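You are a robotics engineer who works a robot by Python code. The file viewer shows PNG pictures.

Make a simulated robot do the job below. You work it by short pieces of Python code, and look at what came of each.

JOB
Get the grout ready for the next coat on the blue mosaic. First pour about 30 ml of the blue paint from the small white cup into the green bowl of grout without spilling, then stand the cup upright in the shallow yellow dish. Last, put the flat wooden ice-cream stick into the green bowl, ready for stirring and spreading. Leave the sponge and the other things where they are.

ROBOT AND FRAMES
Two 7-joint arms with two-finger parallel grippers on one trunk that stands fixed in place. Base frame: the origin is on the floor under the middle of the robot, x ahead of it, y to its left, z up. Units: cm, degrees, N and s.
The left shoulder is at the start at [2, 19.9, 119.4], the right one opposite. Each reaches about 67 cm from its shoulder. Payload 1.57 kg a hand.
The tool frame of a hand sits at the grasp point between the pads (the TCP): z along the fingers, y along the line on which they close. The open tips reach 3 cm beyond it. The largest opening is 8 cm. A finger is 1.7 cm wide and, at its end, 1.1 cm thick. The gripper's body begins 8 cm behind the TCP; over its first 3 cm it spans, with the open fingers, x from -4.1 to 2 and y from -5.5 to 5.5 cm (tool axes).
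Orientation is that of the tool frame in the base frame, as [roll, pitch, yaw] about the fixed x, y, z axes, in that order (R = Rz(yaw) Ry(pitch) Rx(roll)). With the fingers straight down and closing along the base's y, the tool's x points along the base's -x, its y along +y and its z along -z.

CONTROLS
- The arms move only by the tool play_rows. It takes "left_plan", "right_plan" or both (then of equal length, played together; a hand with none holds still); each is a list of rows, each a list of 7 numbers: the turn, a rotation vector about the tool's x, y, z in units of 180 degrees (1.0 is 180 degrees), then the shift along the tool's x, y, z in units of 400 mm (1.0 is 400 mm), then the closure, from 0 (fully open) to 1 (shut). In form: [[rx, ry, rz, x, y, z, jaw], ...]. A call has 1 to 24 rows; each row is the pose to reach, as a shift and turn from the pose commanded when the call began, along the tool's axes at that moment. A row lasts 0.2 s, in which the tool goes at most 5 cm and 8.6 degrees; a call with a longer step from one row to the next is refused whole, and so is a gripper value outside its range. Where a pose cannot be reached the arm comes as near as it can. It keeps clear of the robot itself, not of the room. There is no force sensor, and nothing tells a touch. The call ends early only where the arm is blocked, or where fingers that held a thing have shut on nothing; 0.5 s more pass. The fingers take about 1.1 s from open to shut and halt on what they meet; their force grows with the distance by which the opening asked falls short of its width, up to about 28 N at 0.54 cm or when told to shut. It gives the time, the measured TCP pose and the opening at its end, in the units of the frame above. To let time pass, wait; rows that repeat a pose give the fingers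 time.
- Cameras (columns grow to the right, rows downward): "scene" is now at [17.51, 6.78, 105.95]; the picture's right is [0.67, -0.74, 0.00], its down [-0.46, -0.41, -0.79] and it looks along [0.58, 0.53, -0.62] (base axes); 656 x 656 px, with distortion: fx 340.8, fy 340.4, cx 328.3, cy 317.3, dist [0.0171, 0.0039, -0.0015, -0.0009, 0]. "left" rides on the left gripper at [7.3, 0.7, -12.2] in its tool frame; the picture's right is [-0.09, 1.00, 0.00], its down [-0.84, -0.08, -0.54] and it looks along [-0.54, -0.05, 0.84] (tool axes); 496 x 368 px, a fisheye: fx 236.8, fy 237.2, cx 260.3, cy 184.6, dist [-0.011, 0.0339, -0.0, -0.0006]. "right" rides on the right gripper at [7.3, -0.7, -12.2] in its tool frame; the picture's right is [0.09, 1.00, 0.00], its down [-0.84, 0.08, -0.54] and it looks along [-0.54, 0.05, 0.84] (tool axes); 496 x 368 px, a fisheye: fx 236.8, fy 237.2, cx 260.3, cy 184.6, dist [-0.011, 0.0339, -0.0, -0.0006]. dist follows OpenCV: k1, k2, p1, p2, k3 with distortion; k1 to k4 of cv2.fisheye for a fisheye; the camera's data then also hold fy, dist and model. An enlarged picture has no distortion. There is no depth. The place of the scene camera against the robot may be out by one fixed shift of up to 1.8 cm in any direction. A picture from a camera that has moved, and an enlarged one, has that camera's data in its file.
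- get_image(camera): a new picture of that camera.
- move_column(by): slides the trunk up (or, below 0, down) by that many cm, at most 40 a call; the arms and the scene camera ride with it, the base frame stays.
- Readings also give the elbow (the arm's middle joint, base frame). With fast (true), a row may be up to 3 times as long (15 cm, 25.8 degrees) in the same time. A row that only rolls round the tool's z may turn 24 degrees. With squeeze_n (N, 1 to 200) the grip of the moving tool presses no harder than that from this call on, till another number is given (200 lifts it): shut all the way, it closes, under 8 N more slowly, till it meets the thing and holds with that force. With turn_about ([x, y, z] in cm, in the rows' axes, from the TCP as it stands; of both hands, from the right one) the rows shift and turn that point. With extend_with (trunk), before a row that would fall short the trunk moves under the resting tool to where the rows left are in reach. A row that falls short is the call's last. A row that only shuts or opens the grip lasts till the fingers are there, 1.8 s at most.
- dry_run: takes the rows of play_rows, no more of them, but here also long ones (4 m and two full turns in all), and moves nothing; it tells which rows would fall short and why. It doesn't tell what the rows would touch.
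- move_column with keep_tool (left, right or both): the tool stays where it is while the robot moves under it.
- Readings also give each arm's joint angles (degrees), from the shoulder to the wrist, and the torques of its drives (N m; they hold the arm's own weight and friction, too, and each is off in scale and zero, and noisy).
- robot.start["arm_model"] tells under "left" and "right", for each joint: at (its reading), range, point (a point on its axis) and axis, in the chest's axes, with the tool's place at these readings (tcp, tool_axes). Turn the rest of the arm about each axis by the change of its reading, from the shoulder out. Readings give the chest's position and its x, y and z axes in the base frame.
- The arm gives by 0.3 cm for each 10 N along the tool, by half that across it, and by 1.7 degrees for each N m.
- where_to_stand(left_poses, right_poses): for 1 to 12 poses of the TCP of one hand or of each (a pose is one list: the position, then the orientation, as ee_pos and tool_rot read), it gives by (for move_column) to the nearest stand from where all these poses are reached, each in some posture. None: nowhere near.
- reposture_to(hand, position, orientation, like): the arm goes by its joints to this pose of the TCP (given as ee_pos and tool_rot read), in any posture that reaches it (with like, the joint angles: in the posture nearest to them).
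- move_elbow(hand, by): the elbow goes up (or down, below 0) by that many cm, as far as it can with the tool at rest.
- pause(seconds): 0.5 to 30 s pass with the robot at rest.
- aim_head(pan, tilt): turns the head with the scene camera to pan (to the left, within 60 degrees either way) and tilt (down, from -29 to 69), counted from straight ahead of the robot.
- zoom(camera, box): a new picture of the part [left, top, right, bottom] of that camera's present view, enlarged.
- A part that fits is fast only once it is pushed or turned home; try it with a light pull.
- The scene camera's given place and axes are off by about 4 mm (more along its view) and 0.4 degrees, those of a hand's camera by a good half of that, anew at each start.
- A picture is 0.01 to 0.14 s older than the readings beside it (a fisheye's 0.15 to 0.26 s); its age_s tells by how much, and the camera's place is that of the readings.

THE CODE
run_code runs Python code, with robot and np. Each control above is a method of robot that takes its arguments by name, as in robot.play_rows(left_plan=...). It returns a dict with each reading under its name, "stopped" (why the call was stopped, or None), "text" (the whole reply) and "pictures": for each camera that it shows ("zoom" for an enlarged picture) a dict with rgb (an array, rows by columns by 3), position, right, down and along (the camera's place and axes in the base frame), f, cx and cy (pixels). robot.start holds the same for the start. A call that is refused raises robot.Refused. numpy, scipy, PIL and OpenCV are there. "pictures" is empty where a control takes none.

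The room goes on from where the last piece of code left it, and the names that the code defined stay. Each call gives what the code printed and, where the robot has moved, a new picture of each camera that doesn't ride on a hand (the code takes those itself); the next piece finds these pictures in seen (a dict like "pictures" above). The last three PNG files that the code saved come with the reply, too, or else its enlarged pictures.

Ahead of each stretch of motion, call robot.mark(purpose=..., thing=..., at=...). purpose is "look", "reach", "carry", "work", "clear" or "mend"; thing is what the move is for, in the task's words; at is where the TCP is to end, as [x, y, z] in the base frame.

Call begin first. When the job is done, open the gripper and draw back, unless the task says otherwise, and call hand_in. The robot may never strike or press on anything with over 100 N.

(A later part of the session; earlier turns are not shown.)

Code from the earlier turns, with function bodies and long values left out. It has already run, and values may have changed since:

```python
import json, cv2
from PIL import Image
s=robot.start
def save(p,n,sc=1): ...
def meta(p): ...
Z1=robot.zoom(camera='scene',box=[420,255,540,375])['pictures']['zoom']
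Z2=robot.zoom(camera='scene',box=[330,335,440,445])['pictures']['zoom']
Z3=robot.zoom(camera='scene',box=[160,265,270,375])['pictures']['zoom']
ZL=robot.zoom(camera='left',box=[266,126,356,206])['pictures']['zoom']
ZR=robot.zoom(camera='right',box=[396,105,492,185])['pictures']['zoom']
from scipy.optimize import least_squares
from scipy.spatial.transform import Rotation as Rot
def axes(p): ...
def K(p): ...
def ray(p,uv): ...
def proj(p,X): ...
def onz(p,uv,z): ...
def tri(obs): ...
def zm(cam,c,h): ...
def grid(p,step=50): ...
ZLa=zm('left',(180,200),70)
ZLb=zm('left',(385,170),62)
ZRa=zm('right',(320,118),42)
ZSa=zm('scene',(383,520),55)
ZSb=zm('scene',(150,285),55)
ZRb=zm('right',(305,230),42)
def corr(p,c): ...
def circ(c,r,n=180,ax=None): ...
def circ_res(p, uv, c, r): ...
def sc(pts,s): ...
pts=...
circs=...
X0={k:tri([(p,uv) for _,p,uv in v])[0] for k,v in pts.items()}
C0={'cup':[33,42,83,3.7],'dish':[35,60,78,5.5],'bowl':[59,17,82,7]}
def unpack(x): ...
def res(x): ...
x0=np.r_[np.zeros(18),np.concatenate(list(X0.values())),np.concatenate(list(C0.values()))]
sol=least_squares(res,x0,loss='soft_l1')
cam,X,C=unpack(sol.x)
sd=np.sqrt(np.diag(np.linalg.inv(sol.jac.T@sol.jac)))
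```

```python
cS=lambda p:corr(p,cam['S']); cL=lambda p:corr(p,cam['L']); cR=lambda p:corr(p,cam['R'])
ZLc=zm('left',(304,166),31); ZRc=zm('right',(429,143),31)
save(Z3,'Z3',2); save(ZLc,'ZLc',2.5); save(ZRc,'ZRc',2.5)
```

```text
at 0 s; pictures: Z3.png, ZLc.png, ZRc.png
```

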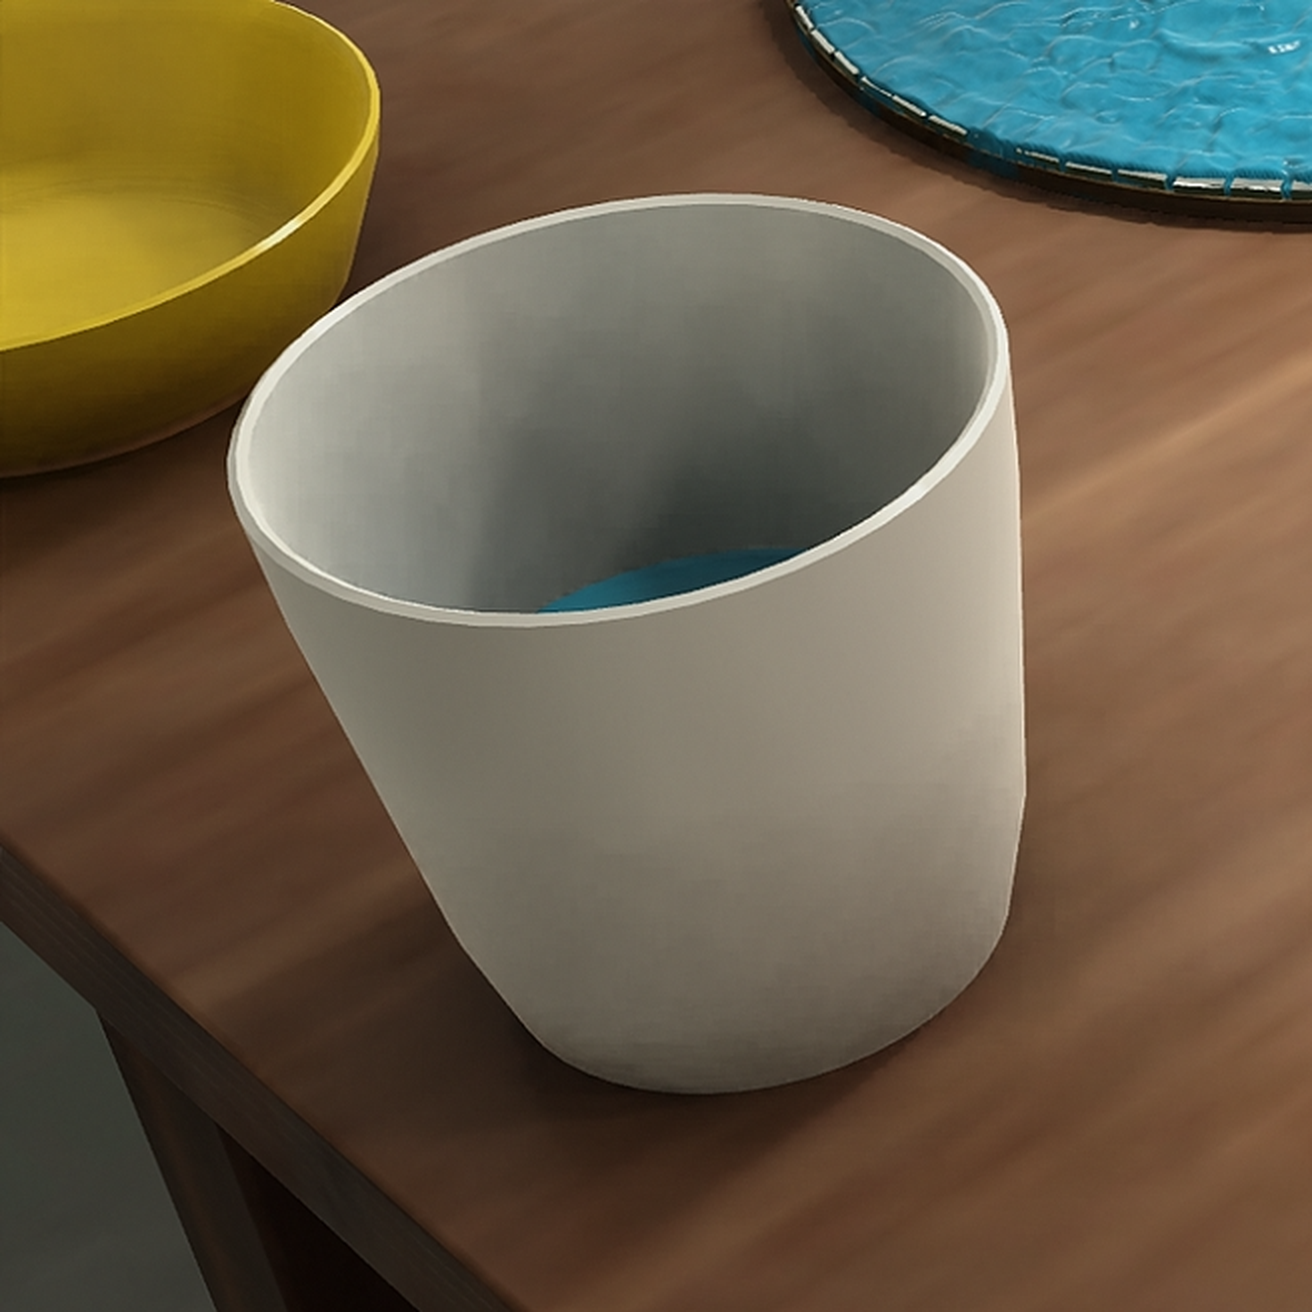

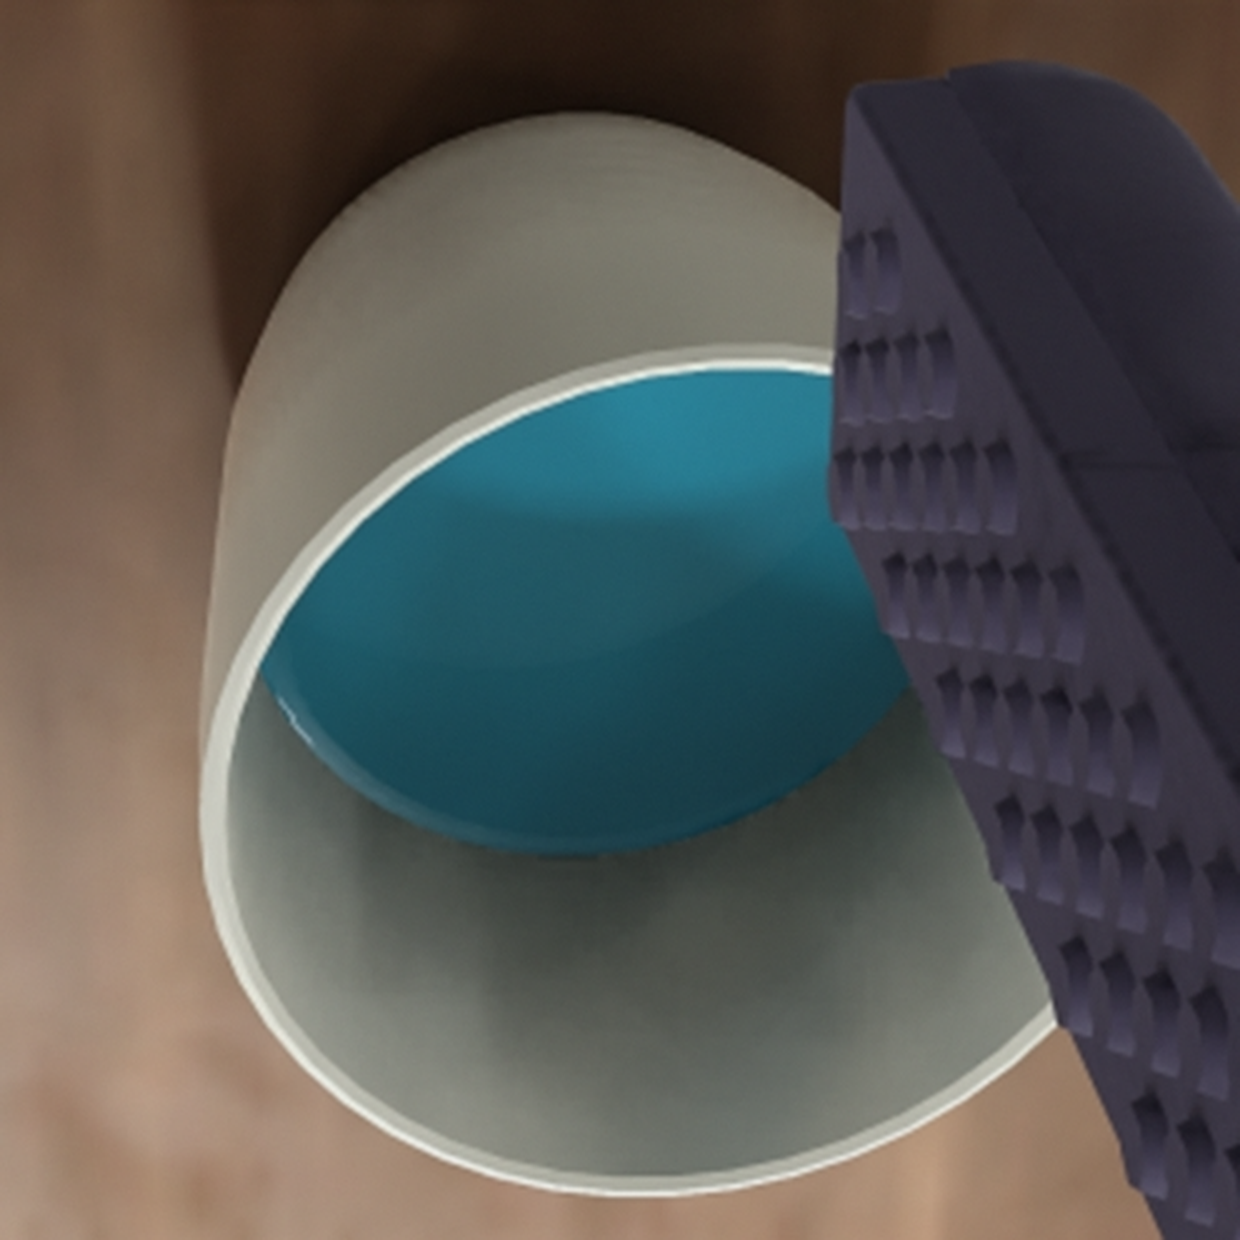

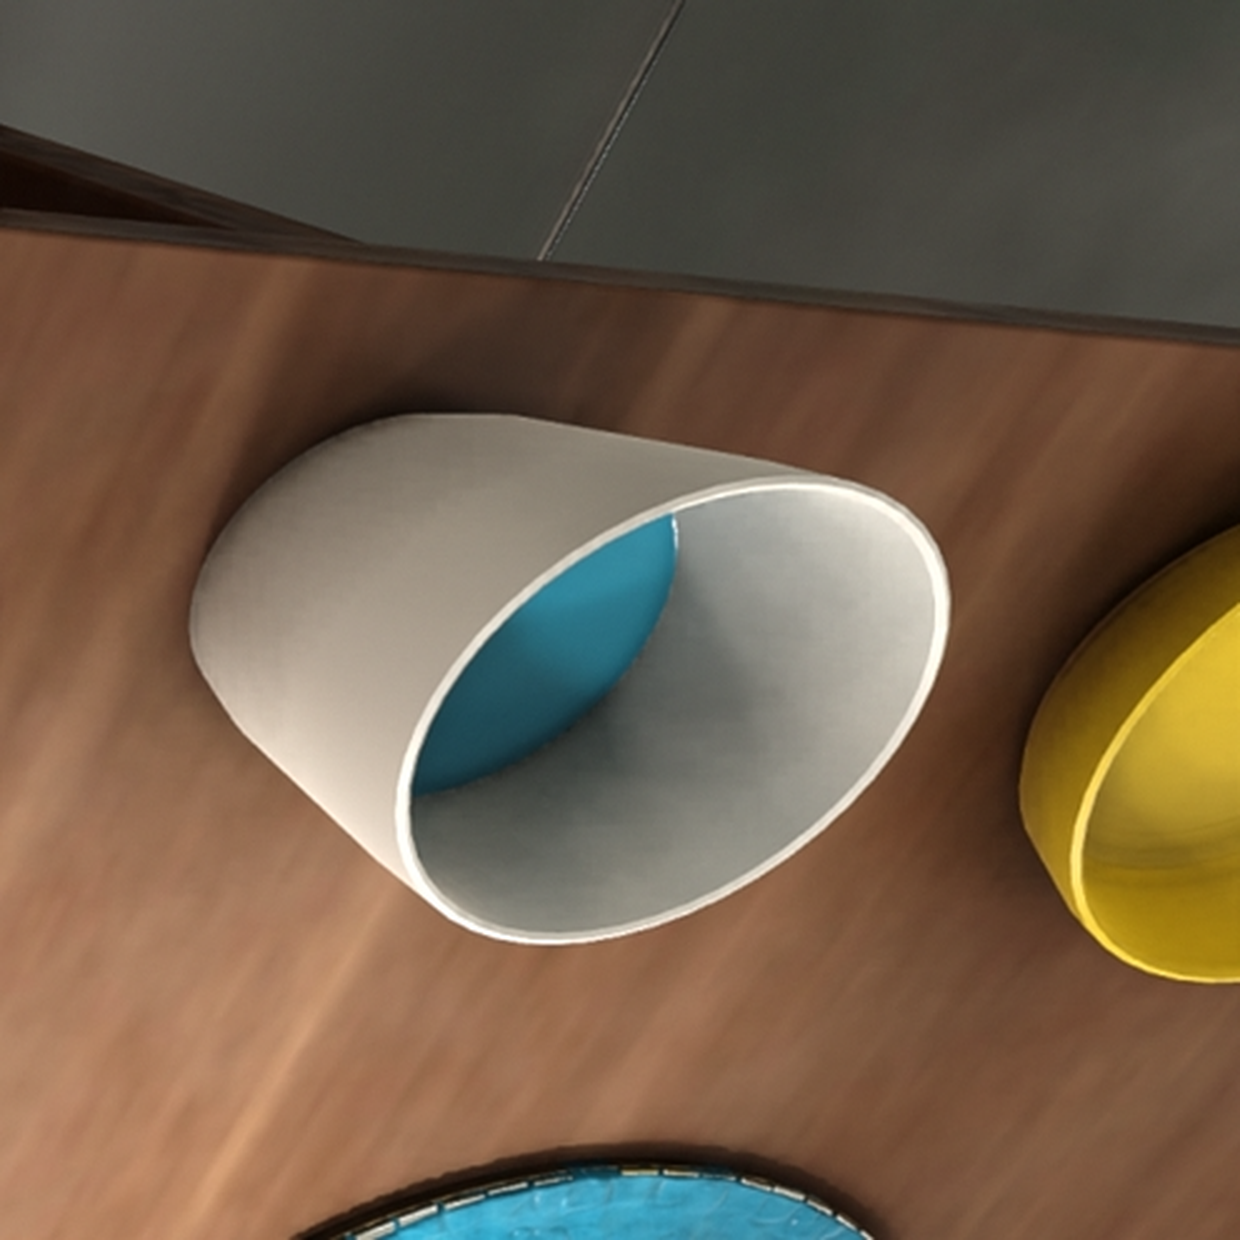

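```python
cc=C['cup'][:2]
def fitc(obs,z0,r0,fixz=None,fixr=None,c=None):
    c=cc if c is None else c
    f=lambda x: np.concatenate([circ_res(p,uv,np.r_[c,x[0] if fixz is None else fixz],x[1] if fixr is None else fixr) for p,uv in obs])
    s=least_squares(f,[z0,r0]); return s.x,s.fun.round(1)
liq=[(cS(Z3),sc([(540,606),(600,579),(680,556),(760,547),(800,548)],2)),
     (cL(ZLc),sc([(262,680),(310,757),(400,823),(500,852),(580,856),(700,835),(800,787),(910,690)],2.5)),
     (cR(ZRc),sc([(678,520),(675,585),(630,670),(560,740),(490,778),(420,797)],2.5))]
print('liq',fitc(liq,78,3.4))
for l in liq: print(fitc([l],78,3.4))
inner=[(cS(Z3),sc([(249,460),(720,204),(995,355),(520,613),(345,320),(900,497)],2)),(cL(ZLc),sc([(227,820),(650,1176),(760,369),(400,490)],2.5)),(cR(ZRc),sc([(411,820),(550,931),(934,600),(800,488)],2.5))]
print('inner',fitc(inner,82.4,3.8))
outer=[(cS(Z3),sc([(228,470),(720,193),(1008,355),(520,627)],2)),(cL(ZLc),sc([(200,820),(650,1197),(760,345)],2.5)),(cR(ZRc),sc([(395,820),(550,945),(951,600),(800,477)],2.5))]
print('outer',fitc(outer,82.4,3.8))
bot=[(cS(Z3),sc([(550,1052),(620,1085),(700,1094),(800,1080),(900,1037),(970,980),(1003,930)],2)),(cL(ZLc),sc([(320,238),(400,167),(500,120),(580,111),(680,127)],2.5)),(cR(ZRc),sc([(190,620),(215,545),(290,463),(400,415)],2.5))]
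print('bot',fitc(bot,74.8,3))
ib=[(cL(ZLc),sc([(400,655),(500,668),(600,657),(700,617),(780,563),(820,522)],2.5))]
print('inner bot',fitc(ib,75,2.8))
# silhouette
def sil(p,uv):
    out=[]
    for d in ray(p,uv):
        o=p['position']; k=0.06
        t=np.linspace(20,70,5001); P=o+t[:,None]*d; r=np.linalg.norm(P[:,:2]-cc,axis=1); i=np.argmin(r-k*P[:,2]); out.append((P[i,2],r[i]))
    return np.array(out)
print(sil(cS(Z3),sc([(270,590),(330,702),(400,833),(464,950),(505,1000),(1017,470),(1021,600),(1024,700),(1026,795),(1016,860)],2)))
print(sil(cR(ZRc),sc([(760,461),(640,438),(520,416),(460,414),(380,858),(310,795),(243,733),(215,690)],2.5)))
print(sil(cL(ZLc),sc([(204,650),(217,520),(232,410),(270,320)],2.5)))
```

```text
liq (array([77.95,  3.34]), array([ 0.1,  0.1,  0. , -0.2, -0.5, -0.7,  0.4,  0.6,  0.1, -0.2, -0.1, -0.2,  0.6, -0.3, -0.1, -0.1,  0.5,  0.1, -0.3]))
(array([78.07,  3.17]), array([ 0.3,  0.1,  0. , -0.1, -0.3]))
(array([77.98,  3.33]), array([-0.6,  0.4,  0.6, -0. , -0.3, -0.3, -0.3,  0.5]))
(array([78.03,  3.27]), array([ 0. , -0.1, -0.3,  0.3,  0.1, -0. ]))
inner (array([82.47,  3.79]), array([ 0.2,  0. ,  1.6, -0. , -0.6,  0.3, -0.6,  0.8, -0.4, -0.9,  0.1, -0.5, -0.3,  0.5]))
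outer (array([82.49,  4.  ]), array([-0. , -0.1, -0. ,  0.5, -0.4,  0.7, -0.6,  0.7,  0.1, -0.3, -0.2]))
bot (array([74.93,  2.88]), array([ 0.3,  0.3,  0.2,  0. , -0.3, -0.3,  0.2, -0.7, -0.5,  0.4,  0.1,  0. ,  0.2, -0.1,  0. ,  0.4]))
inner bot (array([73.71,  3.63]), array([-0. , -0.1,  0.2, -0.2,  0.1,  0. ]))
[[81.41  3.95]
 [79.81  3.74]
 [77.83  3.48]
 [75.95  3.22]
 [75.04  2.96]
 [80.77  3.85]
 [78.98  3.62]
 [77.56  3.44]
 [76.15  3.26]
 [75.18  3.  ]]
[[80.79  3.85]
 [78.53  3.57]
 [76.04  3.25]
 [74.81  2.94]
 [80.62  3.81]
 [78.38  3.55]
 [76.03  3.26]
 [74.63  2.88]]
[[79.39  3.71]
 [76.86  3.38]
 [74.5   3.03]
 [72.42  2.47]]
at 0 s; pictures: none, as the robot has not moved
```

```python
AM=robot.start['arm_model']['left']
def fk(q,cz=119.35):
    R=np.eye(3);t=np.zeros(3);P=[]
    for i in range(7):
        a=np.array(AM['axis'][i]);a=a/np.linalg.norm(a);p=np.array(AM['point'][i])
        P.append(R@p+t)
        Ri=Rot.from_rotvec(a*np.radians(q[i]-AM['at'][i])).as_matrix()
        t=t+R@(p-Ri@p);R=R@Ri
    o=np.array([0,0,cz])
    return R@np.array(AM['tcp'])+t+o, R@np.array(AM['tool_axes']).T, np.array(P)+o
q0=np.array(AM['at']); print(fk(q0))
for e in (2,10,20,30,40):
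    q=q0.copy();q[3]=e;P=fk(q)[2];print(e,np.linalg.norm(P[5]-P[1]))
def Rm(e): return Rot.from_euler('xyz',e,degrees=True).as_matrix()
def Eu(R): return Rot.from_matrix(R).as_euler('xyz',degrees=True)
Rl=Rm(s['left_tool_rot']);pl=np.array(s['left_ee_pos'])
def on_tool_y(p,uv,y,pl,Rl):
    d=ray(p,uv)@Rl;o=(p['position']-pl)@Rl
    return o+d*((y-o[1])/d[:,1])[:,None]
print('finger +y',on_tool_y(cL(ZL),[(263,108),(258,217),(372,494),(496,478),(312,207),(320,358)],4,pl,Rl))
print('finger -y',on_tool_y(cL(ZLa),sc([(695,167),(724,292),(480,880),(330,840),(520,500),(600,600)],2),-4,pl,Rl))
# dish
dc=C['dish'][:2]
print('dish foot',fitc([(cS(ZSb),sc([(410,641),(480,664),(560,671),(650,657),(740,621),(835,525)],1.5))],75,4,c=dc))
print('dish inner',fitc([(cL(ZLb),sc([(558,360),(520,312),(545,420),(480,482),(400,508),(340,490)],2)),(cS(ZSb),sc([(410,550),(450,500),(540,452),(640,432),(740,440)],1.5))],75,4,c=dc))
bc=C['bowl'][:2]
print('grout',fitc([(cS(Z1),[(128,335),(200,307),(280,310),(360,315),(440,342),(490,390)]),(cR(ZRb),sc([(240,340),(290,400),(370,420),(480,385),(570,340),(630,260),(610,190)],2))],78,4.5,c=bc))
```

```text
(array([ 22.42,  34.82, 101.68]), array([[-1.,  0.,  0.],
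       [ 0.,  1.,  0.],
       [ 0.,  0., -1.]]), array([[  2.  ,  13.78, 119.35],
       [  2.  ,  19.89, 119.35],
       [  1.61,  26.94, 118.06],
       [  3.23,  43.65, 115.74],
       [ 10.3 ,  42.34, 117.98],
       [ 22.42,  34.82, 122.68],
       [ 22.42,  34.82, 117.18]]))
2 46.08517788415812
10 46.28287403003479
20 46.213393016188284
30 45.79275437021417
40 45.02417489945404
finger +y [[ 0.94  4.    3.32]
 [-0.72  4.    3.34]
 [-0.95  4.   -2.58]
 [ 1.35  4.   -5.15]
 [ 0.83  4.    0.49]
 [-0.75  4.   -0.32]]
finger -y [[ 1.43 -4.    2.1 ]
 [-0.14 -4.    2.01]
 [-0.16 -4.   -6.22]
 [ 1.44 -4.   -7.16]
 [ 1.38 -4.   -3.98]
 [-0.21 -4.   -3.34]]
dish foot (array([75.17,  3.95]), array([ 0. , -1.2,  0.1,  0.5,  0.3,  0.3]))
dish inner (array([75.44,  3.61]), array([-0.2, -0. , -1.5, -3.7, -1.1,  2.6,  0.1,  1.6,  2.3,  1.6,  0.4]))
grout (array([77.21,  4.37]), array([-10. ,  -9. ,  -7.5,   2.5,  12. ,  16.2,  11.9,  11.9,   5.6,  -8.8, -10.2,  -7. ,  -8.2]))
at 0 s; pictures: none, as the robot has not moved
```

```python
ZSf=zm('scene',(65,190),55); ZRf=robot.zoom(camera='right',box=[456,88,496,128])['pictures']['zoom']
def draw(p,polys,sc_=1,col=(255,0,0)):
    im=np.array(Image.fromarray(p['rgb']).resize((int(p['rgb'].shape[1]*sc_),int(p['rgb'].shape[0]*sc_)),Image.LANCZOS))
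    for P in polys:
        uv=(proj(p,P)+0.5)*sc_-0.5
        cv2.polylines(im,[np.round(uv*16).astype(np.int32)],True,col,1,cv2.LINE_AA,4)
    return im
def fing(pl,Rl,w=8,tip=3):
    out=[]
    for sg in(-1,1):
        y=sg*w/2
        out.append(np.array([[.85,y,-5],[.85,y,tip],[-.85,y,tip],[-.85,y,-5]])@Rl.T+pl)
        out.append(np.array([[.85,y+sg*1.1,tip],[.85,y,tip],[-.85,y,tip],[-.85,y+sg*1.1,tip]])@Rl.T+pl)
    return out
save(draw(cS(ZSf),fing(pl,Rl),1.5),'a'); save(draw(cR(ZRf),fing(pl,Rl),1.5),'b')
```

```text
at 0 s; pictures: a.png, b.png
```

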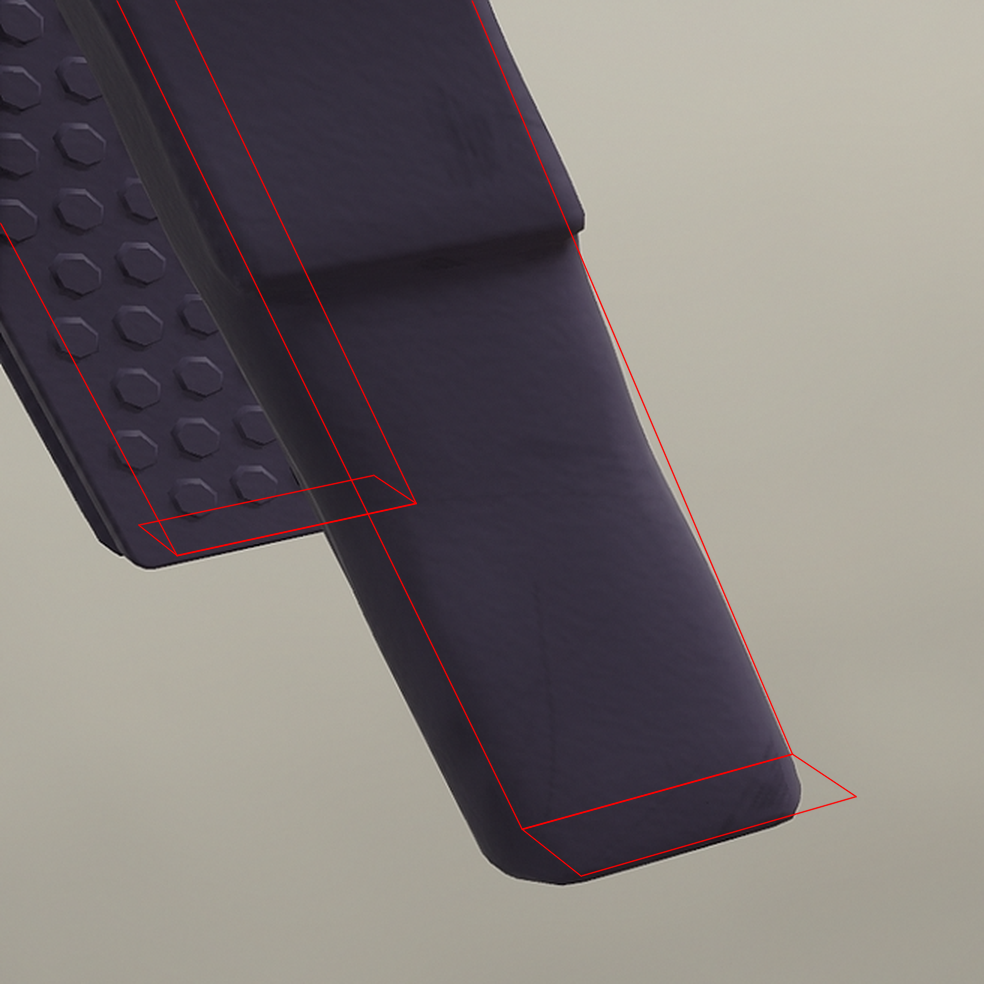

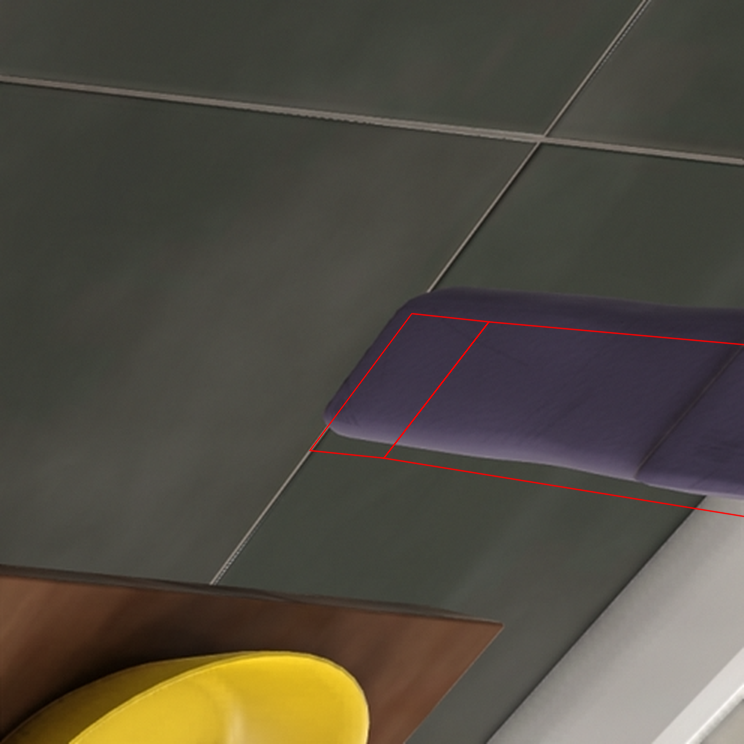

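```python
RNG=np.array(AM['range'])
def Rg(p,yaw):
    p,y=np.radians([p,yaw]); z=np.array([np.cos(p)*np.cos(y),np.cos(p)*np.sin(y),-np.sin(p)]); x=np.array([np.sin(p)*np.cos(y),np.sin(p)*np.sin(y),np.cos(p)])
    return np.c_[x,np.cross(z,x),z]
def ik(pos,R,qi,cz,w=0.003):
    def f(q):
        p,Rr,P=fk(q,cz); return np.r_[p-pos,20*Rot.from_matrix(Rr@R.T).as_rotvec(),w*(q-qi)]
    s=least_squares(f,np.clip(qi,RNG[:,0]+.1,RNG[:,1]-.1),bounds=(RNG[:,0],RNG[:,1]),max_nfev=60); return s.x,np.linalg.norm(s.fun[:6])
def marg(q): return np.minimum(q-RNG[:,0],RNG[:,1]-q).min()
rng=np.random.default_rng(0)
def sols(pos,R,cz,n=14):
    out=[]
    for i in range(n):
        q,e=ik(pos,R,rng.uniform(RNG[:,0],RNG[:,1]),cz,0.0005)
        if e<0.1: out.append(q)
    return sorted(out,key=lambda q:-marg(q))
def dirv(a): a=np.radians(a); return np.array([np.cos(a),np.sin(a),0])
def Rtilt(d,th): return Rot.from_rotvec(np.cross([0,0,1],dirv(d))*np.radians(th)).as_matrix()
def pourpose(lip,p,yaw,d,th,zc=79.0,fw=1.5):
    R0_=Rg(p,yaw); tcp=np.array([0,0,zc])-fw*R0_[:,2]; l=4.0*dirv(d)+[0,0,82.45]
    T=Rtilt(d,th); return np.array(lip)+T@(tcp-l),T@R0_
import time;t0=time.time()
for cz in (119.35,109.35):
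  print('cz',cz)
  P_=30
  for name,(pos,R) in {'grasp30':(np.r_[cc,79]-1.5*Rg(P_,30)[:,2],Rg(P_,30)),'grasp10':(np.r_[cc,79]-1.5*Rg(P_,10)[:,2],Rg(P_,10)),'dish':(np.r_[dc,79.3]-1.5*Rg(P_,35)[:,2],Rg(P_,35)),
     'pour0':pourpose([56,20,90],P_,-20,-90,0),'pour63':pourpose([57,18,85],P_,-20,-90,63),'stick':([40,18.8,81.2],Rg(90,0))}.items():
    S_=sols(np.array(pos),R,cz,8); print(name,np.round(pos,1),len(S_))
    for q in S_[:3]: print('   ',q.round(0),marg(q).round(0),fk(q,cz)[2][3].round(0))
print(time.time()-t0)
```

```text
cz 119.35
grasp30 [32.9 40.8 79.8] 5
    [-11.  55. -35.  95. -36. -50. -69.] 49.0 [  1.  39. 104.]
    [  55.  -17.  128.   95. -151.   63. -117.] 6.0 [ 20.  15. 105.]
    [  -9.   -8.   38.   95. -162.   25.  -21.] 2.0 [ 0. 18. 95.]
grasp10 [32.8 41.2 79.8] 6
    [ 19.  72. -84.  89. -58. -42. -32.] 55.0 [  6.  42. 110.]
    [ 19.  72. -83.  89. -58. -42. -32.] 55.0 [  5.  42. 110.]
    [ -25.   28.   14.   88. -130.   12.  -19.] 34.0 [-4. 32. 99.]
dish [33.6 58.7 80. ] 6
    [  -3.   45.    1.   51.  -11.   -4. -113.] 49.0 [  4.  37. 102.]
    [  25.   16.   81.   51. -140.   37.  -78.] 24.0 [12. 29. 99.]
    [ 55.  26. 139.  51.   4. -49.  58.] 8.0 [ 18.  32. 106.]
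pour0 [54.8 24.4 87.3] 5
    [ 50.  40. -70.  56. -80.   9. -33.] 54.0 [ 18.  33. 107.]
    [  33.   27.  -23.   56. -111.   29.  -40.] 50.0 [ 16.  30. 103.]
    [  31.   13.    6.   56. -128.   42.  -53.] 36.0 [ 16.  26. 101.]
pour63 [55.8 22.4 87.7] 3
    [ 34. -17.  22.  59. 132.  29. -48.] 6.0 [ 17.  14. 101.]
    [  75.   19. -122.   59. -164.   52.   45.] 0.0 [ 24.  26. 112.]
    [ 43.  18. -53.  59. 164.  52.   4.] 0.0 [ 19.  25. 103.]
stick [40.  18.8 81.2] 5
    [  79.   27. -116.   65.  -86.   58.   39.] 31.0 [ 24.  29. 114.]
    [  82.   25. -122.   65.   99.  -54. -142.] 25.0 [ 24.  28. 115.]
    [ 91. -20. 147.  65.  56.  42. -28.] 0.0 [ 25.  13. 118.]
cz 109.35
grasp30 [32.9 40.8 79.8] 8
    [  79.   81. -134.  122.  -17.  -68.  -52.] 13.0 [  7.  43. 106.]
    [ 79. -16. 134. 122.  12. -76.  62.] 7.0 [ 25.  15. 103.]
    [  67.   82. -121.  122.  163.   67.  125.] 1.0 [  7.  43. 106.]
grasp10 [32.8 41.2 79.8] 7
    [ 30.  92. -86. 115. -42. -40. -46.] 29.0 [  3.  44. 108.]
    [ 16.  93. -73. 115. 138.  40. 135.] 26.0 [  3.  44. 108.]
    [-53. 106. -15. 115. -45. -52. -29.] 13.0 [  8.  43. 111.]
dish [33.6 58.7 80. ] 6
    [ 39.   9.  87.  83.  15. -61. 113.] 32.0 [17. 26. 91.]
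    [ 15.  15.  62.  83.  27. -52. 143.] 29.0 [ 9. 28. 88.]
    [  70.   88. -120.   83.  -26.  -28.  -39.] 27.0 [  5.  44. 107.]
pour0 [54.8 24.4 87.3] 8
    [  60.   52.  -70.   78. -116.   22.   11.] 48.0 [ 17.  37. 102.]
    [  64.   53.  -77.   78. -116.   19.   14.] 48.0 [ 17.  37. 103.]
    [  67.   53.  -82.   78. -117.   18.   17.] 47.0 [ 17.  37. 103.]
pour63 [55.8 22.4 87.7] 7
    [ 37.   8. -21.  80. -19. -65. 148.] 24.0 [18. 22. 92.]
    [  82.   31. -106.   80. -159.   64.   26.] 5.0 [ 23.  30. 106.]
    [  75.   32.  -94.   80. -164.   66.   19.] 0.0 [ 23.  30. 104.]
stick [40.  18.8 81.2] 5
    [  88.   36. -105.   80.  -89.   74.   44.] 41.0 [ 23.  32. 108.]
    [  94.   34. -114.   80.   97.  -69. -136.] 33.0 [ 23.  31. 110.]
    [  79.   37.  -90.   80.   83.  -82. -136.] 33.0 [ 22.  32. 105.]
4.875150203704834
at 0 s; pictures: none, as the robot has not moved
```

```python
# inner profile in cup frame (h above foot)
def cupgrid(hb=0.3,wall=0.2):
    hs=np.arange(hb+0.025,7.55,0.05); ro=np.interp(hs,[0,1.3,7.55],[2.88,3.27,4.06]); return hs,ro-wall
def vol(th,lev,hb=0.3,wall=0.2):
    # plane: h*cos - u*sin <= lev
    hs,r=cupgrid(hb,wall); t=np.radians(max(th,0.3)); u=np.clip((hs*np.cos(t)-lev)/np.sin(t)/r,-1,1)
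    return np.sum(r*r*(np.arccos(u)-u*np.sqrt(1-u*u)))*0.05
def liplev(th,wall=0.2): t=np.radians(th); return 7.55*np.cos(t)-(4.06-wall)*np.sin(t)
print('V0',vol(0,3.07))
for th in range(44,70,2): print(th,round(vol(th,liplev(th)),1),round(vol(th,liplev(th)+0.15),1))
qg,_=ik(np.r_[cc,79]-1.5*Rg(25,15)[:,2],Rg(25,15),np.array([10,65,-70,90,-50,-45,-40.]),119.35)
print(qg)
for cz in (119.35,111.35):
 for yaw in (-40,-25,-10,5):
  for rel in (-90,-60,-45,-30,30,45,60,90):
    q=qg.copy();ms=[];ok=True
    p0,R0_=np.r_[cc,88]-1.5*Rg(25,15)[:,2],Rg(25,15)
    p1,R1=pourpose(np.r_[bc,90]-2*dirv(yaw+rel),25,yaw,yaw+rel,0)
    qs=[]
    for a in (0,.33,.66,1):
        q,e=ik(p0+(p1-p0)*a,Rg(25,15+(yaw-15)*a),q,cz); ok&=e<0.15; qs.append(q)
    for th in (15,30,45,55,63):
        p1,R1=pourpose(np.r_[bc,np.interp(th,[0,63],[90,84.5])]-.5*dirv(yaw+rel),25,yaw,yaw+rel,th)
        q,e=ik(p1,R1,q,cz); ok&=e<0.15; qs.append(q)
    if ok: print(cz,yaw,rel,'marg',round(min(marg(q) for q in qs)),'min|q6|',round(min(abs(q[5]) for q in qs)),q.round(0),fk(q,cz)[2][5].round(0),fk(q,cz)[2][3].round(0))
```

```text
V0 82.99397142743629
44 116.9 124.6
46 108.2 116.0
48 99.3 107.2
50 90.3 98.1
52 81.5 89.2
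54 73.0 80.5
56 65.0 72.1
58 57.3 64.2
60 50.1 56.7
62 43.2 49.6
64 36.9 42.9
66 30.9 36.6
68 25.3 30.7
[  7.75  66.7  -70.79  87.08 -58.1  -48.27 -35.22]
119.35 -25 -60 marg 0 min|q6| 15 [  66.   24.  -97.   61. -164.   50.   20.] [ 39.  16. 100.] [ 23.  27. 110.]
119.35 -25 -45 marg 0 min|q6| 11 [  57.   15.  -60.   52. -164.   65.   -9.] [ 42.  15. 104.] [ 23.  24. 107.]
119.35 -25 -30 marg 20 min|q6| 5 [  69.    3.  -64.   23. -144.   65.  -17.] [ 46.  15. 107.] [ 25.  19. 112.]
119.35 -10 -90 marg 31 min|q6| 11 [  53.   16.  -99.   41.  -34.  -48. -113.] [37. 17. 91.] [ 21.  24. 105.]
119.35 -10 -60 marg 26 min|q6| 19 [  71.   14. -109.   53.   27.  -62. -146.] [ 40.  12. 100.] [ 24.  23. 111.]
119.35 -10 -45 marg 10 min|q6| 23 [  74.    7. -104.   39.   48.  -64. -162.] [ 43.  11. 104.] [ 25.  20. 112.]
119.35 -10 90 marg 28 min|q6| 7 [ 43.  16. -54.  30.  -4.  28. -69.] [38. 23. 91.] [ 19.  24. 103.]
119.35 5 -90 marg 24 min|q6| 37 [  52.    2.  -93.   26.  -26.  -57. -119.] [37. 12. 91.] [ 21.  18. 104.]
119.35 5 -60 marg 20 min|q6| 44 [  63.   -3.  -86.   26.   15.  -68. -152.] [ 42.   8. 100.] [ 23.  16. 109.]
119.35 5 45 marg 23 min|q6| 43 [  57.   20.  -52.   41.   79.  -51. -149.] [ 44.  23. 104.] [ 22.  26. 108.]
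119.35 5 60 marg 31 min|q6| 23 [  51.   27.  -62.   55.   84.  -27. -139.] [ 41.  23. 100.] [ 20.  29. 106.]
119.35 5 90 marg 26 min|q6| 2 [ 31.   3. -15.  41. -40.  11. -66.] [37. 18. 91.] [ 17.  20. 100.]
111.35 -40 -60 marg 15 min|q6| 1 [  80.   37. -102.   75. -149.   40.    2.] [ 40.  21. 100.] [ 22.  32. 107.]
111.35 -40 -45 marg 0 min|q6| 2 [ 106.   17. -147.   67. -101.   31.    4.] [ 43.  19. 104.] [ 25.  26. 116.]
111.35 -40 -30 marg 0 min|q6| 3 [ 103.   10. -147.   47.  -63.   46.  -24.] [ 46.  18. 107.] [ 26.  23. 114.]
111.35 -25 -90 marg 15 min|q6| 6 [  68.   35. -106.   68.  -33.  -39. -116.] [37. 22. 91.] [ 21.  32. 103.]
111.35 -25 -60 marg 0 min|q6| 3 [ 103.   16. -147.   77.   43.  -43. -134.] [ 39.  16. 100.] [ 25.  25. 115.]
111.35 -25 -45 marg 0 min|q6| 1 [ 105.   11. -146.   66.   80.  -44. -161.] [ 42.  15. 104.] [ 26.  23. 115.]
111.35 -25 90 marg 15 min|q6| 4 [  69.   34. -107.   50.   37.   35.  -69.] [40. 28. 91.] [ 22.  31. 103.]
111.35 -10 -90 marg 15 min|q6| 22 [  61.   30.  -93.   72.  -22.  -57. -133.] [37. 17. 91.] [ 21.  30. 101.]
111.35 -10 -60 marg 15 min|q6| 28 [  76.   22.  -96.   71.   26.  -76. -157.] [ 40.  12. 100.] [ 24.  27. 106.]
111.35 -10 -45 marg 6 min|q6| 32 [  80.   15.  -90.   56.   43.  -80. -166.] [ 43.  11. 104.] [ 25.  24. 107.]
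111.35 -10 45 marg 8 min|q6| 44 [  70.   23.  -55.   38.   92.  -68. -164.] [ 46.  26. 104.] [ 24.  27. 105.]
111.35 -10 60 marg 15 min|q6| 36 [  58.   33.  -54.   58.   97.  -48. -156.] [ 43.  27. 100.] [ 21.  31. 101.]
111.35 -10 90 marg 15 min|q6| 2 [ 48.  35. -67.  67.  29.   5. -85.] [38. 23. 91.] [18. 31. 98.]
111.35 5 -90 marg 15 min|q6| 48 [  59.   20.  -89.   65.  -17.  -74. -137.] [37. 12. 91.] [22. 26. 99.]
111.35 5 -60 marg 15 min|q6| 50 [  70.   10.  -82.   55.   18.  -87. -156.] [ 42.   8. 100.] [ 25.  21. 104.]
111.35 5 -45 marg 7 min|q6| 50 [  76.   -0.  -76.   33.   30.  -86. -165.] [ 45.   8. 104.] [ 25.  17. 106.]
111.35 5 30 marg 15 min|q6| 50 [  73.   14.  -45.   33.   67.  -78. -150.] [ 47.  22. 107.] [ 25.  24. 106.]
111.35 5 45 marg 15 min|q6| 50 [  60.   25.  -44.   58.   70.  -64. -135.] [ 44.  23. 104.] [ 22.  28. 102.]
111.35 5 60 marg 15 min|q6| 43 [  51.   31.  -49.   72.   66.  -43. -121.] [ 41.  23. 100.] [20. 31. 99.]
111.35 5 90 marg 15 min|q6| 14 [ 34.  21. -40.  72.  -9. -14. -69.] [37. 18. 91.] [16. 27. 93.]
at 0 s; pictures: none, as the robot has not moved
```

```python
from scipy.spatial.transform import Slerp
CMD=[np.array([22.43,34.87,101.72]),Rm([180,0,180])]
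def mkrows(poses,jaws,base=None):
    p0,R0_=CMD if base is None else base
    if np.isscalar(jaws): jaws=[jaws]*len(poses)
    return [list(map(float,np.r_[Rot.from_matrix(R0_.T@R).as_rotvec()/np.pi,R0_.T@(np.array(p)-p0)/40,j])) for (p,R),j in zip(poses,jaws)]
def steps(poses):
    L=[tuple(CMD)]+list(poses)
    return np.array([(np.linalg.norm(b[0]-a[0]),np.degrees(Rot.from_matrix(a[1].T@b[1]).magnitude())) for a,b in zip(L,L[1:])])
GP,GY,FW,ZC=22,18,1.6,79.15
Rgr=Rg(GP,GY); pgr=np.r_[cc,ZC]-FW*Rgr[:,2]; ppre=pgr-8*Rgr[:,2]
print(pgr,ppre,np.degrees(Rot.from_matrix(CMD[1].T@Rgr).as_rotvec()))
for cz in (119.35,113.35):
    q=q0.copy()
    sl=Slerp([0,1],Rot.from_matrix([CMD[1],Rgr]))
    st=CMD[0]+[0,0,cz-119.35]
    for a in np.linspace(0,1,11):
        q,e=ik(st+(ppre-st)*a,sl(a).as_matrix(),q,cz); P=fk(q,cz)[2]; print(cz,round(a,1),q.round(0),round(e,2),P[3].round(0),P[5].round(0))
poses=[(CMD[0]+(ppre-CMD[0])*a,sl(a).as_matrix()) for a in (.25,.5,.75,1)]+[(pgr,Rgr),(pgr+[0,0,7],Rgr)]
poses+=[pourpose(np.r_[bc,90]-3*dirv(-100),GP,-12,-100,0,ZC,FW)]+[pourpose(np.r_[bc,z],GP,-12,-100,th,ZC,FW) for th,z in ((30,88),(62,85.5),(30,88),(0,90))]
Rd=Rg(GP,35); pd=np.r_[dc,ZC+.4]-FW*Rd[:,2]
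poses+=[(pd+[0,0,5],Rd),(pd,Rd),(pd-8*Rd[:,2],Rd),(np.array([38,18.8,88]),Rg(55,0)),(np.array([38,18.8,81]),Rg(55,0)),(np.array([45,18,88]),Rg(60,0)),(np.array([53.5,16.5,83]),Rg(70,0))]
r=robot.dry_run(left_plan=mkrows(poses,0)); print(r['text'])
print(robot.where_to_stand(left_poses=[list(map(float,np.r_[p,Eu(R)])) for p,R in [poses[i] for i in (3,4,6,8,12,13,15,17)]])['text'])
```

```text
[32.65 40.95 79.75] [25.59 38.65 82.75] [-91.96  14.57 136.34]
119.35 0.0 [ -17.   79.   32.  126.   90. -108.   32.] 0.0 [  3.  44. 116.] [ 22.  35. 123.]
119.35 0.1 [ -21.   88.   26.  130.   84. -101.   25.] 0.0 [  4.  44. 119.] [ 23.  32. 121.]
119.35 0.2 [-30.  97.  23. 135.  76. -93.  22.] 0.0 [  6.  44. 122.] [ 23.  29. 118.]
119.35 0.3 [-40. 106.  21. 139.  64. -88.  21.] 0.0 [  9.  43. 124.] [ 21.  27. 115.]
119.35 0.4 [-52. 115.  19. 142.  50. -87.  23.] 0.0 [ 12.  41. 124.] [ 20.  25. 111.]
119.35 0.5 [-64. 123.  16. 142.  35. -90.  25.] 0.0 [ 15.  40. 123.] [ 17.  24. 107.]
119.35 0.6 [-66. 143.   0. 142.  25. -83.  37.] 1.38 [ 21.  34. 125.] [ 16.  25. 105.]
119.35 0.7 [-66. 109.  -0. 140.  -5. -86.  -3.] 3.31 [ 10.  42. 120.] [ 12.  28. 103.]
119.35 0.8 [-31.  65. -30. 127. -37. -78. -47.] 0.01 [ -2.  41. 108.] [10. 27. 96.]
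119.35 0.9 [-32.  67. -35. 117. -50. -69. -46.] 0.0 [ -2.  41. 109.] [ 8. 29. 93.]
119.35 1.0 [-30.  68. -40. 106. -64. -60. -43.] 0.0 [ -2.  41. 109.] [ 7. 33. 91.]
113.35 0.0 [ -17.   79.   32.  126.   90. -108.   32.] 0.0 [  3.  44. 110.] [ 22.  35. 117.]
113.35 0.1 [ -21.   88.   27.  130.   85. -102.   25.] 0.0 [  4.  44. 113.] [ 23.  32. 115.]
113.35 0.2 [-27.  97.  24. 135.  78. -96.  21.] 0.0 [  6.  44. 116.] [ 23.  29. 113.]
113.35 0.3 [-35. 104.  22. 140.  68. -92.  19.] 0.0 [  8.  43. 118.] [ 21.  27. 110.]
113.35 0.4 [-44. 112.  19. 144.  55. -91.  18.] 0.06 [ 11.  42. 119.] [ 20.  25. 108.]
113.35 0.5 [-56. 119.  18. 144.  42. -92.  18.] 0.83 [ 14.  40. 118.] [ 18.  24. 104.]
113.35 0.6 [-66. 128.  12. 144.  26. -95.  20.] 0.96 [ 17.  38. 117.] [ 16.  24. 101.]
113.35 0.7 [-66. 125.  -0. 144.   6. -94.  10.] 1.31 [ 16.  39. 117.] [13. 26. 99.]
113.35 0.8 [-66.  92.  -0. 141. -26. -86. -30.] 1.48 [  4.  44. 111.] [10. 28. 97.]
113.35 0.9 [-51.  76. -16. 132. -44. -73. -48.] 0.0 [ -1.  43. 107.] [ 8. 29. 93.]
113.35 1.0 [-54.  81. -19. 123. -57. -67. -45.] 0.0 [ -0.  43. 109.] [ 7. 33. 91.]
left hand would fall short: row 2, 3, 4, 5, 6, 7, 8, 9, 10, 11, 12, 13, 14, 15, 16, 17, 18 (row 2: the arm would meet the robot's body; short by 1.2 cm and 10.0 degrees; the last pose is in reach with the trunk moved by -5.0 cm; with extend_with the robot looks for a place from which the rows are in reach)
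by: None
at 0 s; pictures: scene
```

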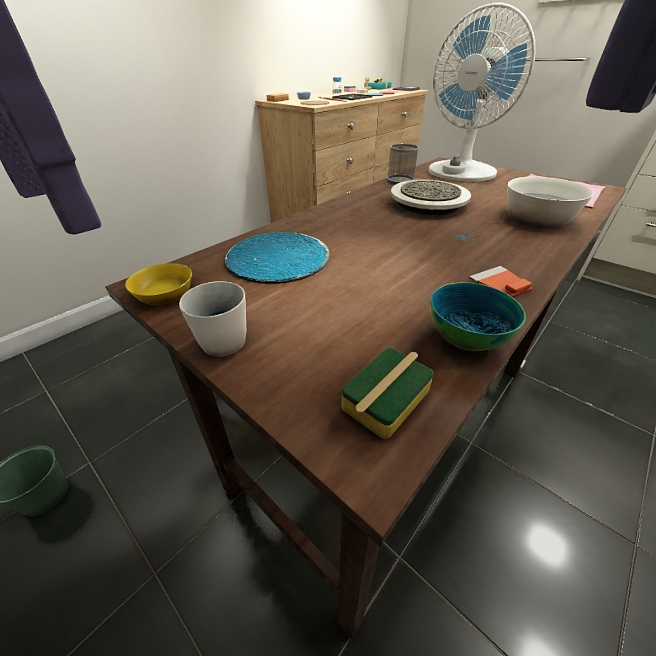

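```python
def P6(p,R): return list(map(float,np.r_[p,Eu(R)]))
for i in (3,4,6,8,12,13,15,17): print(i,np.round(P6(*poses[i]),1),robot.where_to_stand(left_poses=[P6(*poses[i])])['text'])
qpre,e=ik(ppre,Rgr,np.array([-5,72,-62,106,-60,-55,-35.]),119.35); print(qpre,e)
jp=[]
for a in np.linspace(0,1,9)[1:]:
    p,R,P=fk(q0+(qpre-q0)*a); jp.append((p,R)); print(p,R[:,2],R[:,0],P[5])
print(steps(jp).sum(0))
print(robot.dry_run(left_plan=mkrows(jp+poses[4:14],0))['text'])
```

```text
3 [ 25.6  38.7  82.7 180.  -68.   18. ] by: 0.0
4 [ 32.6  40.9  79.7 180.  -68.   18. ] by: 0.0
6 [ 57.   23.7  87.3 180.  -68.  -12. ] by: -20.0
8 [  56.5   21.    87.8 -103.   -25.1  -75.6] by: -20.0
12 [ 33.4  58.6  80.1 180.  -68.   35. ] by: -20.0
13 [ 27.4  54.3  83.1 180.  -68.   35. ] by: -10.0
15 [ 38.   18.8  81.  180.  -35.    0. ] by: 0.0
17 [ 53.5  16.5  83.  180.  -20.    0. ] by: None
[-11.24  72.67 -64.52 106.21 -60.37 -67.5  -38.84] 0.0005274669546282243
[24.2  39.15 97.54] [ 0.03  0.2  -0.98] [-1.    0.08 -0.01] [ 23.57  34.99 118.11]
[25.07 43.53 94.18] [ 0.06  0.41 -0.91] [-0.98  0.22  0.03] [ 23.81  34.94 113.3 ]
[25.54 47.27 91.82] [ 0.12  0.6  -0.79] [-0.91  0.39  0.16] [ 23.12  34.7  108.47]
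[26.1  49.69 90.27] [ 0.22  0.73 -0.64] [-0.76  0.54  0.36] [ 21.48  34.32 103.81]
[26.9  50.21 89.04] [ 0.38  0.78 -0.5 ] [-0.52  0.63  0.58] [18.95 33.84 99.52]
[27.62 48.48 87.56] [ 0.57  0.72 -0.39] [-0.2   0.59  0.78] [15.61 33.35 95.8 ]
[27.51 44.49 85.46] [ 0.76  0.55 -0.35] [0.12 0.41 0.9 ] [11.59 32.92 92.79]
[25.59 38.66 82.75] [ 0.88  0.29 -0.37] [0.36 0.12 0.93] [ 7.08 32.64 90.61]
[ 34.37 170.18]
left hand would fall short: row 11, 16 (row 11: the arm is stretched; short by 17.6 cm and 197.0 degrees; another posture of the arm reaches the last pose; with extend_with the robot looks for a place from which the rows are in reach)
at 0 s; pictures: scene
```

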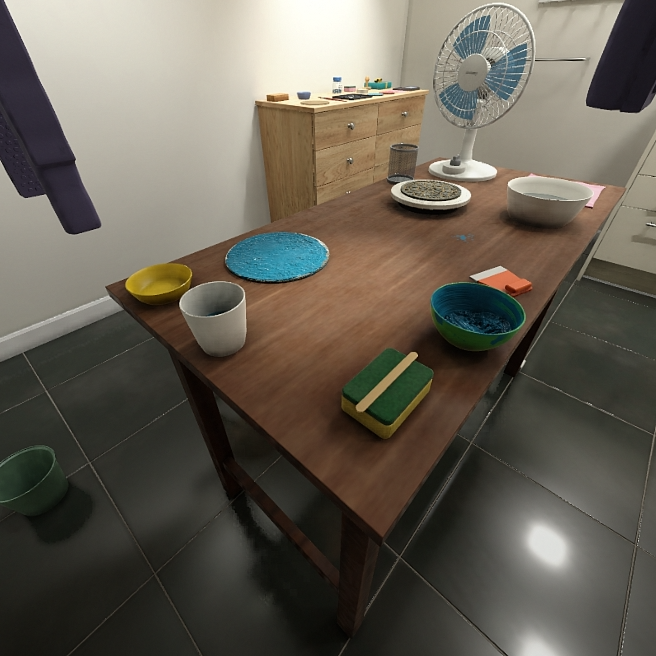

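```python
def mkrows(poses,jaws,base=None):
    p0,R0_=CMD if base is None else base
    if np.isscalar(jaws): jaws=[jaws]*len(poses)
    out=[];prev=np.zeros(3)
    for (p,R),j in zip(poses,jaws):
        v=Rot.from_matrix(R0_.T@R).as_rotvec()/np.pi; n=np.linalg.norm(v)
        if n>1e-6:
            v2=v-2*v/n
            if np.linalg.norm(v2-prev)<np.linalg.norm(v-prev): v=v2
        prev=v; out.append(list(map(float,np.r_[v,R0_.T@(np.array(p)-p0)/40,j])))
    return out
r=robot.dry_run(left_plan=mkrows(jp+poses[4:14],0)); print(r['text'], [k for k in r])
print(robot.dry_run(left_plan=mkrows(jp+poses[4:],0))['text'])
for pit in (70,65,60,55,50):
    R=Rg(pit,0); p=np.array([54,16.5,80])-3*R[:,2]; print(pit,p,p-21*R[:,2],robot.where_to_stand(left_poses=[P6(p,R)])['text'])
```

```text
every row is in reach ['stopped', 'text', 'every row is in reach', 'pictures']
left hand would fall short: row 22 (row 22: the arm is stretched; short by 1.0 cm and 1.0 degrees; the last pose is in reach with the trunk moved by -5.0 cm; with extend_with the robot looks for a place from which the rows are in reach)
70 [52.97 16.5  82.82] [ 45.79  16.5  102.55] by: None
65 [52.73 16.5  82.72] [ 43.86  16.5  101.75] by: -20.0
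60 [52.5 16.5 82.6] [ 42.    16.5  100.78] by: -20.0
55 [52.28 16.5  82.46] [40.23 16.5  99.66] by: -20.0
50 [52.07 16.5  82.3 ] [38.57 16.5  98.39] by: -20.0
at 0 s; pictures: scene
```

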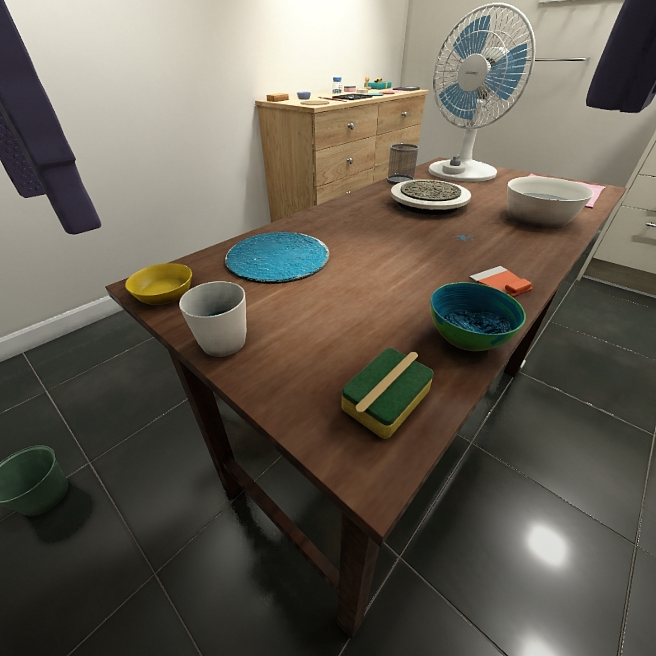

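```python
def ease(n,ramp=0.25):
    t=np.linspace(0,1,2001); v=np.minimum(1,np.minimum(t,1-t)/ramp); s_=np.cumsum(v); s_/=s_[-1]
    return np.interp(np.arange(1,n+1)/n,t,s_)
for dz in (6,8,10):
    up=np.array([0,0,dz])
    qp,e=ik(ppre+up,Rgr,np.array([-5,78,-62,120,-55,-60,-35.]),119.35); print(dz,qp,e)
    jp=[fk(q0+(qp-q0)*a)[:2] for a in np.linspace(0,1,7)[1:]]
    print([ (p-up).round(1) for p,R in jp])
    print(robot.dry_run(left_plan=mkrows(jp+[(p+up,R) for p,R in poses[4:]],0))['text'])
    q=qp
    for p,R in poses[4:]:
        q,e=ik(p+up,R,q,119.35); 
        if dz==8: print('  ',q.round(0),round(e,2))
```

```text
6 [-10.27  86.5  -66.38 123.16 -54.67 -72.63 -40.95] 0.000627511893245561
[array([24.3, 40.1, 91.2]), array([25.5, 44.8, 88.5]), array([26.7, 47.7, 87.2]), array([27.8, 47.6, 86.4]), array([27.9, 44.4, 85. ]), array([25.6, 38.7, 82.7])]
every row is in reach
8 [ -9.59  91.24 -66.97 128.2  -53.1  -73.89 -40.9 ] 0.0008352488799798719
[array([24.3, 40. , 89.5]), array([25.6, 44.5, 87.2]), array([26.9, 47.1, 86.3]), array([28. , 47. , 85.7]), array([28. , 43.9, 84.6]), array([25.6, 38.7, 82.7])]
every row is in reach
   [  1.  81. -61. 110. -46. -56. -46.] 0.0
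   [  3.  96. -60. 126. -37. -58. -47.] 0.0
   [ 69.  46. -96.  73. -12. -16. -79.] 0.01
   [  75.   40. -107.   80.   -9.  -41. -102.] 0.0
   [  76.   31. -116.   77.  -14.  -58. -121.] 0.0
   [  74.   40. -106.   80.   -9.  -41. -103.] 0.0
   [ 67.  44. -92.  77.  -7. -22. -87.] 0.0
   [  56.   91. -106.   89.  -34.  -37.  -34.] 0.01
   [  49.   81. -109.   77.  -41.  -41.  -21.] 0.0
   [  47.   96. -110.  105.  -41.  -54.  -29.] 0.0
   [  85.   57. -101.  129.   43.  -72.  -99.] 0.01
   [  74.   54. -105.  121.   29.  -65.  -93.] 0.0
   [  86.   45.  -96.  102.   58.  -67. -115.] 0.0
   [  78.   14.  -87.   37.   74.  -63. -153.] 0.02
10 [ -8.53  96.1  -67.76 132.97 -51.66 -74.8  -40.49] 0.0010492558252188997
[array([24.3, 39.8, 87.8]), array([25.7, 44.2, 85.9]), array([27.1, 46.6, 85.3]), array([28.2, 46.4, 85. ]), array([28. , 43.5, 84.2]), array([25.6, 38.7, 82.7])]
every row is in reach
at 0 s; pictures: scene
```

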